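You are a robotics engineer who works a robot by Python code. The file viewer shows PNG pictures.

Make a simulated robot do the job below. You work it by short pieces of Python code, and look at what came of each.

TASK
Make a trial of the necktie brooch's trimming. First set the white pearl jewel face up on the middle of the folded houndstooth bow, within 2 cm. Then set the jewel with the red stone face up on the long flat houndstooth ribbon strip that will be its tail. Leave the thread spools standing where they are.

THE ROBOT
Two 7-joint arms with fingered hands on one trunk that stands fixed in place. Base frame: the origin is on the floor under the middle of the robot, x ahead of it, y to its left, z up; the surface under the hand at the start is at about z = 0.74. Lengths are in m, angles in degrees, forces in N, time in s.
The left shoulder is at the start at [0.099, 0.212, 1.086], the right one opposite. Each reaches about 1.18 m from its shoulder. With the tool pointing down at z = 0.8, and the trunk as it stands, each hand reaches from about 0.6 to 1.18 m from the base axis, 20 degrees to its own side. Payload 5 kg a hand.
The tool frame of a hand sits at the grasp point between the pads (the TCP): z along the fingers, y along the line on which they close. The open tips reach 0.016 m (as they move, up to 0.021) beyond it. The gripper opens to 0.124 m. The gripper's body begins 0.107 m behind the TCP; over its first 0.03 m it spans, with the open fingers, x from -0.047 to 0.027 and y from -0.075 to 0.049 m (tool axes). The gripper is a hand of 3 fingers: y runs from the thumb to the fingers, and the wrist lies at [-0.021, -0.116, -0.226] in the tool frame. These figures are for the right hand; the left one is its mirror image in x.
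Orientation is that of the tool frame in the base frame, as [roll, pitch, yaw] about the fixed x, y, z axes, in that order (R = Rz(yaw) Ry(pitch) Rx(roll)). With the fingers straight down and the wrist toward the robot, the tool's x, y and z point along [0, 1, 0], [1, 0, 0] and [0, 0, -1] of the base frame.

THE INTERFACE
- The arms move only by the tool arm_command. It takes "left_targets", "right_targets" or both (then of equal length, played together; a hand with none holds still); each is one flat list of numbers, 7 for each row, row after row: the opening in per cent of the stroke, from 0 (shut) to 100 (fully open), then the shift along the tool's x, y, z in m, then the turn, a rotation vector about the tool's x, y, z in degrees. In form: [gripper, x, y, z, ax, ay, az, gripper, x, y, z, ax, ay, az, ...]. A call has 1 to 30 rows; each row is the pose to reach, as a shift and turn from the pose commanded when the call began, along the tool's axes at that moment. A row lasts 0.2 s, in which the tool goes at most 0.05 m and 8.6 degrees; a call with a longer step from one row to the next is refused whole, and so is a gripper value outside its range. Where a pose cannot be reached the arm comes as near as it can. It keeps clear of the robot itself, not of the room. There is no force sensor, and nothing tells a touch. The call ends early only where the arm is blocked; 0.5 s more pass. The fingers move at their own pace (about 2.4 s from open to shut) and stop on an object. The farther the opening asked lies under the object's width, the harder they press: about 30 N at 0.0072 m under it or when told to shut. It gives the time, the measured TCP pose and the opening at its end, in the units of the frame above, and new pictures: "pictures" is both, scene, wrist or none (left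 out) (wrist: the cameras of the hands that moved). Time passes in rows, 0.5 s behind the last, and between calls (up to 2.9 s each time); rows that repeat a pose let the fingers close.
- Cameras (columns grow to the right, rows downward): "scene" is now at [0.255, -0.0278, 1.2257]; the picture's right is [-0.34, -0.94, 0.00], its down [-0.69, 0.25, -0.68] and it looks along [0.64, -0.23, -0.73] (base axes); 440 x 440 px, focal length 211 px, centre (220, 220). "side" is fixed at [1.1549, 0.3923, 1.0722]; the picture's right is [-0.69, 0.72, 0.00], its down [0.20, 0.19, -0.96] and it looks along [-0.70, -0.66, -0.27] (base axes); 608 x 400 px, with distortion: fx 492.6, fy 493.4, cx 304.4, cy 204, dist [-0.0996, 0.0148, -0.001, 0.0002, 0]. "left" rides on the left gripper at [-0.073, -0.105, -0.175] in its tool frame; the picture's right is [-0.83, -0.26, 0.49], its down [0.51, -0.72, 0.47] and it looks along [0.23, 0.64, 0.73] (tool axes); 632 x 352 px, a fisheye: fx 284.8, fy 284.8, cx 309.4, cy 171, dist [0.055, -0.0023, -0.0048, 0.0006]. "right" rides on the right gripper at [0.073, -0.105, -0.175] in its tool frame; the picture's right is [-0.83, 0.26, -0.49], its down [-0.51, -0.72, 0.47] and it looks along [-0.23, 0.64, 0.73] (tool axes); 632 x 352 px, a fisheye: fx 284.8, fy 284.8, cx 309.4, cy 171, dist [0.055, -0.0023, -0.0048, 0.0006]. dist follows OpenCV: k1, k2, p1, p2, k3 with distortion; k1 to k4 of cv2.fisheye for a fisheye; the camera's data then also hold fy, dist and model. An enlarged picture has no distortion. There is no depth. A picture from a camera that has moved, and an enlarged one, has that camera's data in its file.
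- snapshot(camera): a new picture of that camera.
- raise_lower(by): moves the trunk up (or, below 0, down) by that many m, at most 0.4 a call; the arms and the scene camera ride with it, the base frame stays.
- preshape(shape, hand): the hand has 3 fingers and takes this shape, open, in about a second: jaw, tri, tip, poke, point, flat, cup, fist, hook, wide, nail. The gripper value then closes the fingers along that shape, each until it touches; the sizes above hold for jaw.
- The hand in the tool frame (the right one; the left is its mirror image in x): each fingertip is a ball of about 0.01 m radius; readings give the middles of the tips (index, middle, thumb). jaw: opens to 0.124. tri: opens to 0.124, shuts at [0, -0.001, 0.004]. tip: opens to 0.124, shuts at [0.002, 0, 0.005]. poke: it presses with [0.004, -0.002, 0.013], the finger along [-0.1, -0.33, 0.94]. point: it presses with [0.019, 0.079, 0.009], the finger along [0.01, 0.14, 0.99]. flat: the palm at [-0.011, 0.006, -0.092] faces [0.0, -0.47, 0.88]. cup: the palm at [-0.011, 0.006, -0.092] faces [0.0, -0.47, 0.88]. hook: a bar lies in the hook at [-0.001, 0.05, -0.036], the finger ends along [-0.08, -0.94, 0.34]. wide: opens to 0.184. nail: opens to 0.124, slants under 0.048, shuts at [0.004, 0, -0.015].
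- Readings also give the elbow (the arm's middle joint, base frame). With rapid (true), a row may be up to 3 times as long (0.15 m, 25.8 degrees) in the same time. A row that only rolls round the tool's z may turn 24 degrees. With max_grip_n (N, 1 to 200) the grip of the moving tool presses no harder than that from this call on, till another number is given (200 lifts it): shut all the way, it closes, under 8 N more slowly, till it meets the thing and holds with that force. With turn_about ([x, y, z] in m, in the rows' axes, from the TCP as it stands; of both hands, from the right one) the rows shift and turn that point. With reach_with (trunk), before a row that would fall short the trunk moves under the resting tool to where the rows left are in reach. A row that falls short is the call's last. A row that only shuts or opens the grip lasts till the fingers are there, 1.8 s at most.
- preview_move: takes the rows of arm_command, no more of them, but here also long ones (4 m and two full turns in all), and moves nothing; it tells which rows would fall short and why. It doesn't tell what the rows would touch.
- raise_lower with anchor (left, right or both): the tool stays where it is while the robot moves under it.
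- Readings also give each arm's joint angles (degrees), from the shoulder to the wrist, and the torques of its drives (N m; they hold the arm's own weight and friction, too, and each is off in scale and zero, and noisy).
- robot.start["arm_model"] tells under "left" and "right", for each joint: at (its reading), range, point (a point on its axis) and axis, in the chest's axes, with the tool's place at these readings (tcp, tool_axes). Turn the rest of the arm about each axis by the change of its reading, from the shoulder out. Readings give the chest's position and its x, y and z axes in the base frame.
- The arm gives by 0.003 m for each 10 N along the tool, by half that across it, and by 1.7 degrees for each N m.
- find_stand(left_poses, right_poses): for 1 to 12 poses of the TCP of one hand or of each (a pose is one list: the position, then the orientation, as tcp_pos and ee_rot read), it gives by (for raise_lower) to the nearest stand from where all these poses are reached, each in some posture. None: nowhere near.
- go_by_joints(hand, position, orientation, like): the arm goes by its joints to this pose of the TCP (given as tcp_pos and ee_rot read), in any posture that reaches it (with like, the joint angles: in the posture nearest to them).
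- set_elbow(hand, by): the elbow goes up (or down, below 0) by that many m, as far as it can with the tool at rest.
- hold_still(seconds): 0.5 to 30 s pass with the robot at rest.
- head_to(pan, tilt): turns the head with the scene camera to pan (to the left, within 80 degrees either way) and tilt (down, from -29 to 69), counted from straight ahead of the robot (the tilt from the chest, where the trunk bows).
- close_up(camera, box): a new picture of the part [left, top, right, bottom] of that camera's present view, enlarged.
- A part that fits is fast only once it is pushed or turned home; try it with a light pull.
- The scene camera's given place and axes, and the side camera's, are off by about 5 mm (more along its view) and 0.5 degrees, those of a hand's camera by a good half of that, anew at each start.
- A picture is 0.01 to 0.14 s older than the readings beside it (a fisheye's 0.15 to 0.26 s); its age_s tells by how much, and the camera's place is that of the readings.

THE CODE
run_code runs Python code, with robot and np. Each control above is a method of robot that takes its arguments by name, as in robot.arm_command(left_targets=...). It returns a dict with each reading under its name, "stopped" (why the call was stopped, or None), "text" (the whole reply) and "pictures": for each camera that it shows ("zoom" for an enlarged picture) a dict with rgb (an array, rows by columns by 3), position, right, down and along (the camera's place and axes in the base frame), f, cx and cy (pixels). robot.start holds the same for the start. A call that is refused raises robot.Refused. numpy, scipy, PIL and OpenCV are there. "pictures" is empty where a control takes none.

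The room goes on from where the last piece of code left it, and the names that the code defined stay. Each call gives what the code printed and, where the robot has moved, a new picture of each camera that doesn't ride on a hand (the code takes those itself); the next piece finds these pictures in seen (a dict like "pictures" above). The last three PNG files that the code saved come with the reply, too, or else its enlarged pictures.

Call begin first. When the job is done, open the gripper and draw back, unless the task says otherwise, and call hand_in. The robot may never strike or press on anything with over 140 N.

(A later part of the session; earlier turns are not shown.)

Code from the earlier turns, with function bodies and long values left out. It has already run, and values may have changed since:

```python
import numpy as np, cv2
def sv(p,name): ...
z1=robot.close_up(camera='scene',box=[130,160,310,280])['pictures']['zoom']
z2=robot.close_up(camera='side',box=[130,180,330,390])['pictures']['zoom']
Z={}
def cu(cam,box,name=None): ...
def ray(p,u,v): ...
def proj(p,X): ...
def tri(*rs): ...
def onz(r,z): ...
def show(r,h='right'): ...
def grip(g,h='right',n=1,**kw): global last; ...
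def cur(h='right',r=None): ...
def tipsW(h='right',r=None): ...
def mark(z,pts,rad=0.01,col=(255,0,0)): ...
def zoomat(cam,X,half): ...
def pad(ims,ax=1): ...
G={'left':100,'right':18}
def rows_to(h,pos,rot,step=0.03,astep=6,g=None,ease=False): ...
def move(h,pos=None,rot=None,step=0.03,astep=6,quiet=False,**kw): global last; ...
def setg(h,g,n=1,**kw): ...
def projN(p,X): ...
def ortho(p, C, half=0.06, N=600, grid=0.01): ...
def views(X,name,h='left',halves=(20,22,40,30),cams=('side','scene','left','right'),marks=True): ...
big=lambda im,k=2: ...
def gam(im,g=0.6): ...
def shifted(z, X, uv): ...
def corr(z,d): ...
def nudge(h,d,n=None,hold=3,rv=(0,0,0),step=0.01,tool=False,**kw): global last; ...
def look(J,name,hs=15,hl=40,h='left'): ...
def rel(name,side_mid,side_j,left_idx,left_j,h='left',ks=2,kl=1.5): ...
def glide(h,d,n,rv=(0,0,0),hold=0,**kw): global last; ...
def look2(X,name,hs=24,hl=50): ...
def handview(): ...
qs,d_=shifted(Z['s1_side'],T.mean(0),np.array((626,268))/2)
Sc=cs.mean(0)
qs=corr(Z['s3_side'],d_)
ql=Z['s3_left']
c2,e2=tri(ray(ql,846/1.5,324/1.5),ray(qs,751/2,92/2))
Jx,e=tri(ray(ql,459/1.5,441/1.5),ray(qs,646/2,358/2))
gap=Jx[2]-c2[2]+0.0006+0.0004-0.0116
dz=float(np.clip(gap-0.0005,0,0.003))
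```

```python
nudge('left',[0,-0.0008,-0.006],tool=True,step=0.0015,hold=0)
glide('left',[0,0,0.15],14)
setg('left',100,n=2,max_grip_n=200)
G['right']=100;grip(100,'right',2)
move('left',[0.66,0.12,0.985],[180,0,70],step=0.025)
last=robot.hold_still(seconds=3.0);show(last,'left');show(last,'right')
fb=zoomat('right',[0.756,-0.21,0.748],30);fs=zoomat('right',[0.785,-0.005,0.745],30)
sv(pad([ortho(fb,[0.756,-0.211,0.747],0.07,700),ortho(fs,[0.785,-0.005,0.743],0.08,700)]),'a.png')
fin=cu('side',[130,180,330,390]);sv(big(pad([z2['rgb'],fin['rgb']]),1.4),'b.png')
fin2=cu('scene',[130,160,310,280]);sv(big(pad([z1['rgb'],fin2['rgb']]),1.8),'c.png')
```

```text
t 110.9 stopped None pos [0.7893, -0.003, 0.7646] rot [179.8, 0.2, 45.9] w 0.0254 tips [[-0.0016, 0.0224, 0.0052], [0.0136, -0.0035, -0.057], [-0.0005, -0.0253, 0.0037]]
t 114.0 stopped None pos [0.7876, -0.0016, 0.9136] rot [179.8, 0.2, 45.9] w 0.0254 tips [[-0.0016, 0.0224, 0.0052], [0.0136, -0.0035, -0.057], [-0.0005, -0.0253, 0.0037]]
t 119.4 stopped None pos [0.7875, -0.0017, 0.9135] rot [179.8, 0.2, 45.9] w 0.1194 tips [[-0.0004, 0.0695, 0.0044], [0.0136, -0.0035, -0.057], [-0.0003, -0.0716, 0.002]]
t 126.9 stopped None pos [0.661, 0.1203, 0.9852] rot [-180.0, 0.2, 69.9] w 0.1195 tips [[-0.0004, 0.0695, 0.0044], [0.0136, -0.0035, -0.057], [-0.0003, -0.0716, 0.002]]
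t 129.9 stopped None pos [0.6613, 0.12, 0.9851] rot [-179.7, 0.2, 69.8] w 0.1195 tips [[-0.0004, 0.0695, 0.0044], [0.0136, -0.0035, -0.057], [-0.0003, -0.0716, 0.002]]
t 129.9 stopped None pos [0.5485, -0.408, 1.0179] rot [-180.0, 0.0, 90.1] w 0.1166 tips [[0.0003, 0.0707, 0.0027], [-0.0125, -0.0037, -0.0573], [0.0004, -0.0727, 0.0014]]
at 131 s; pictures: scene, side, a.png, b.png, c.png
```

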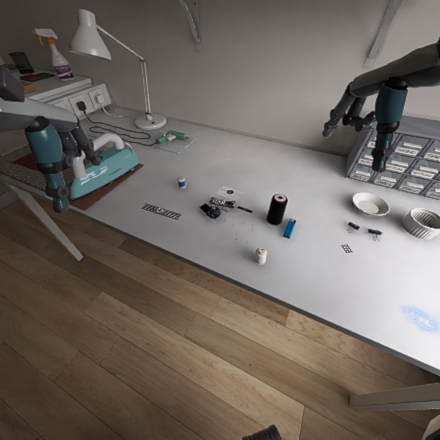

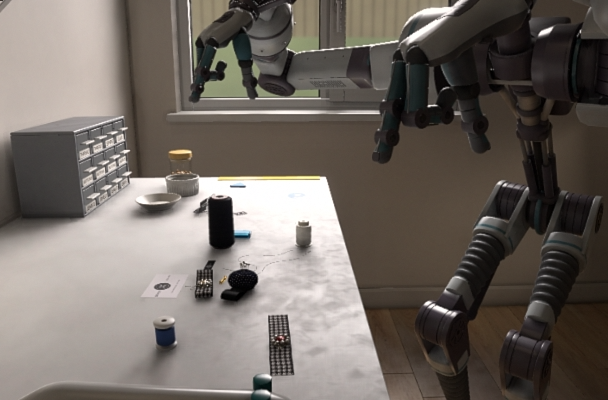

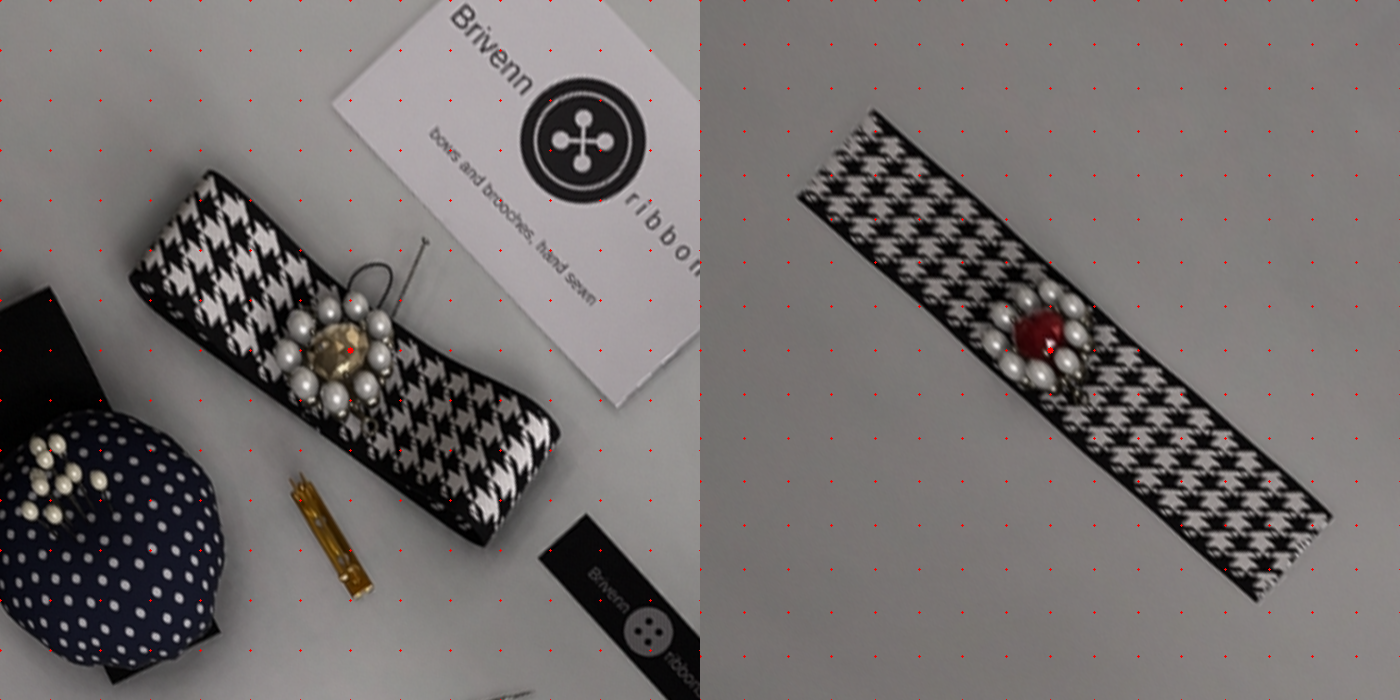

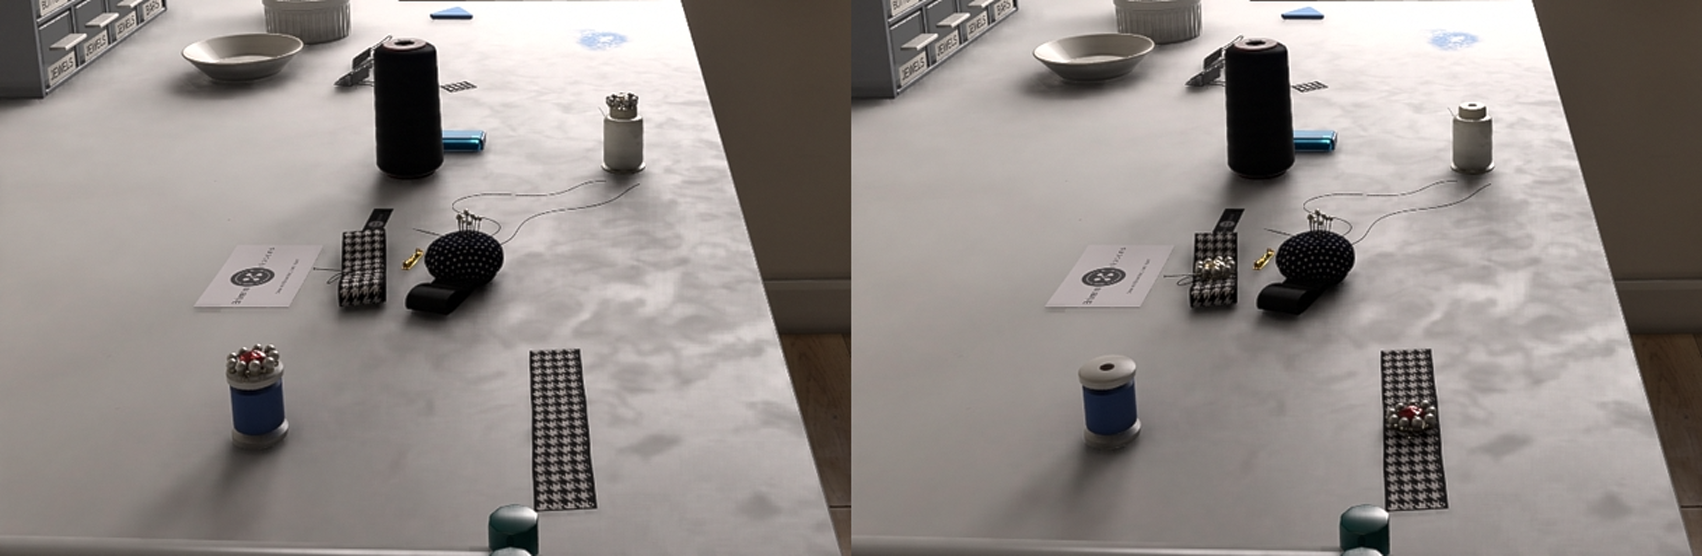

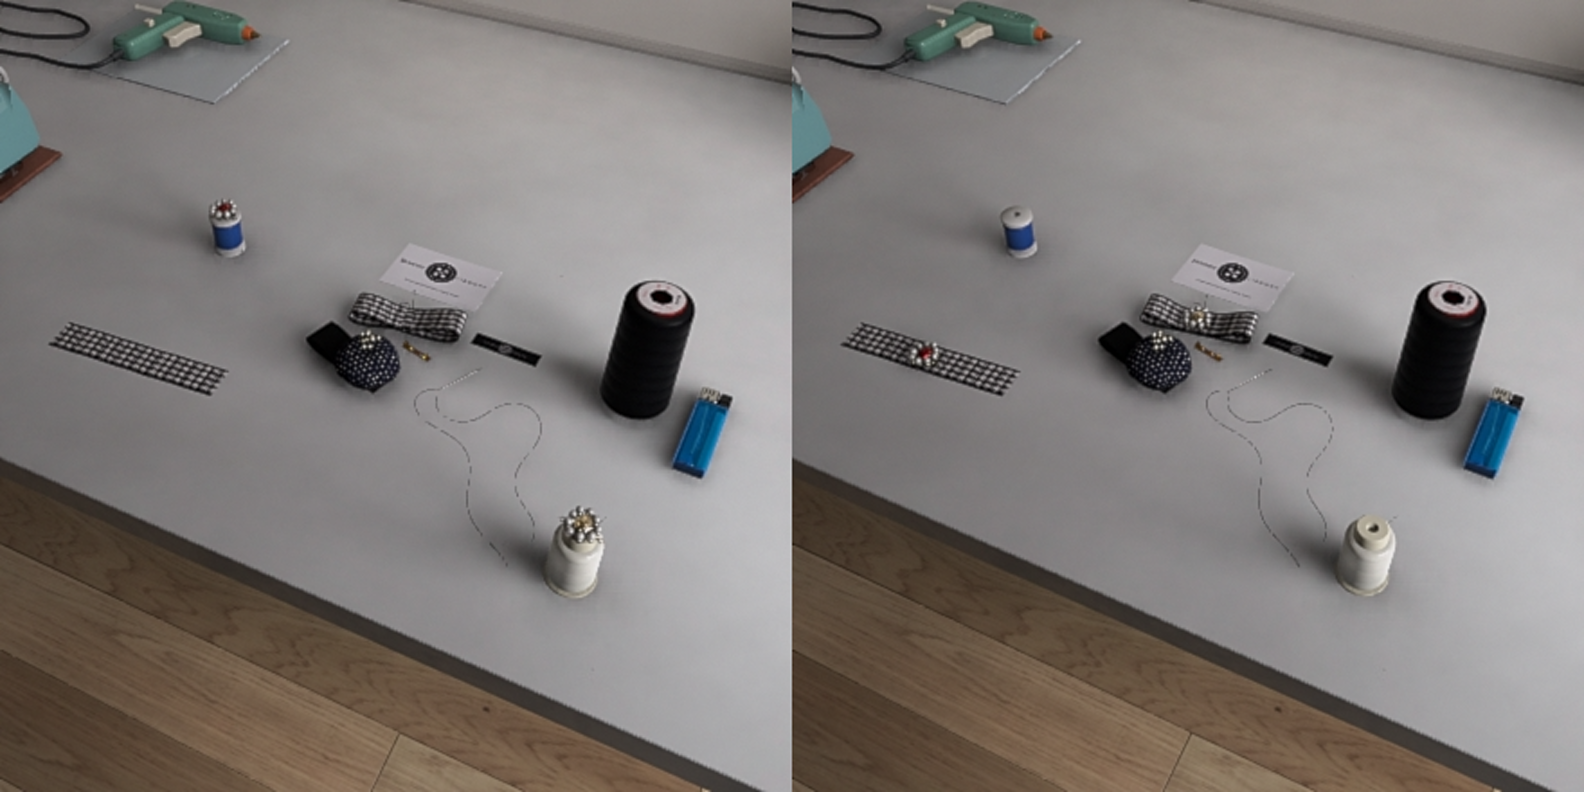

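Request:
hand_in()

```text
Handed in.
```

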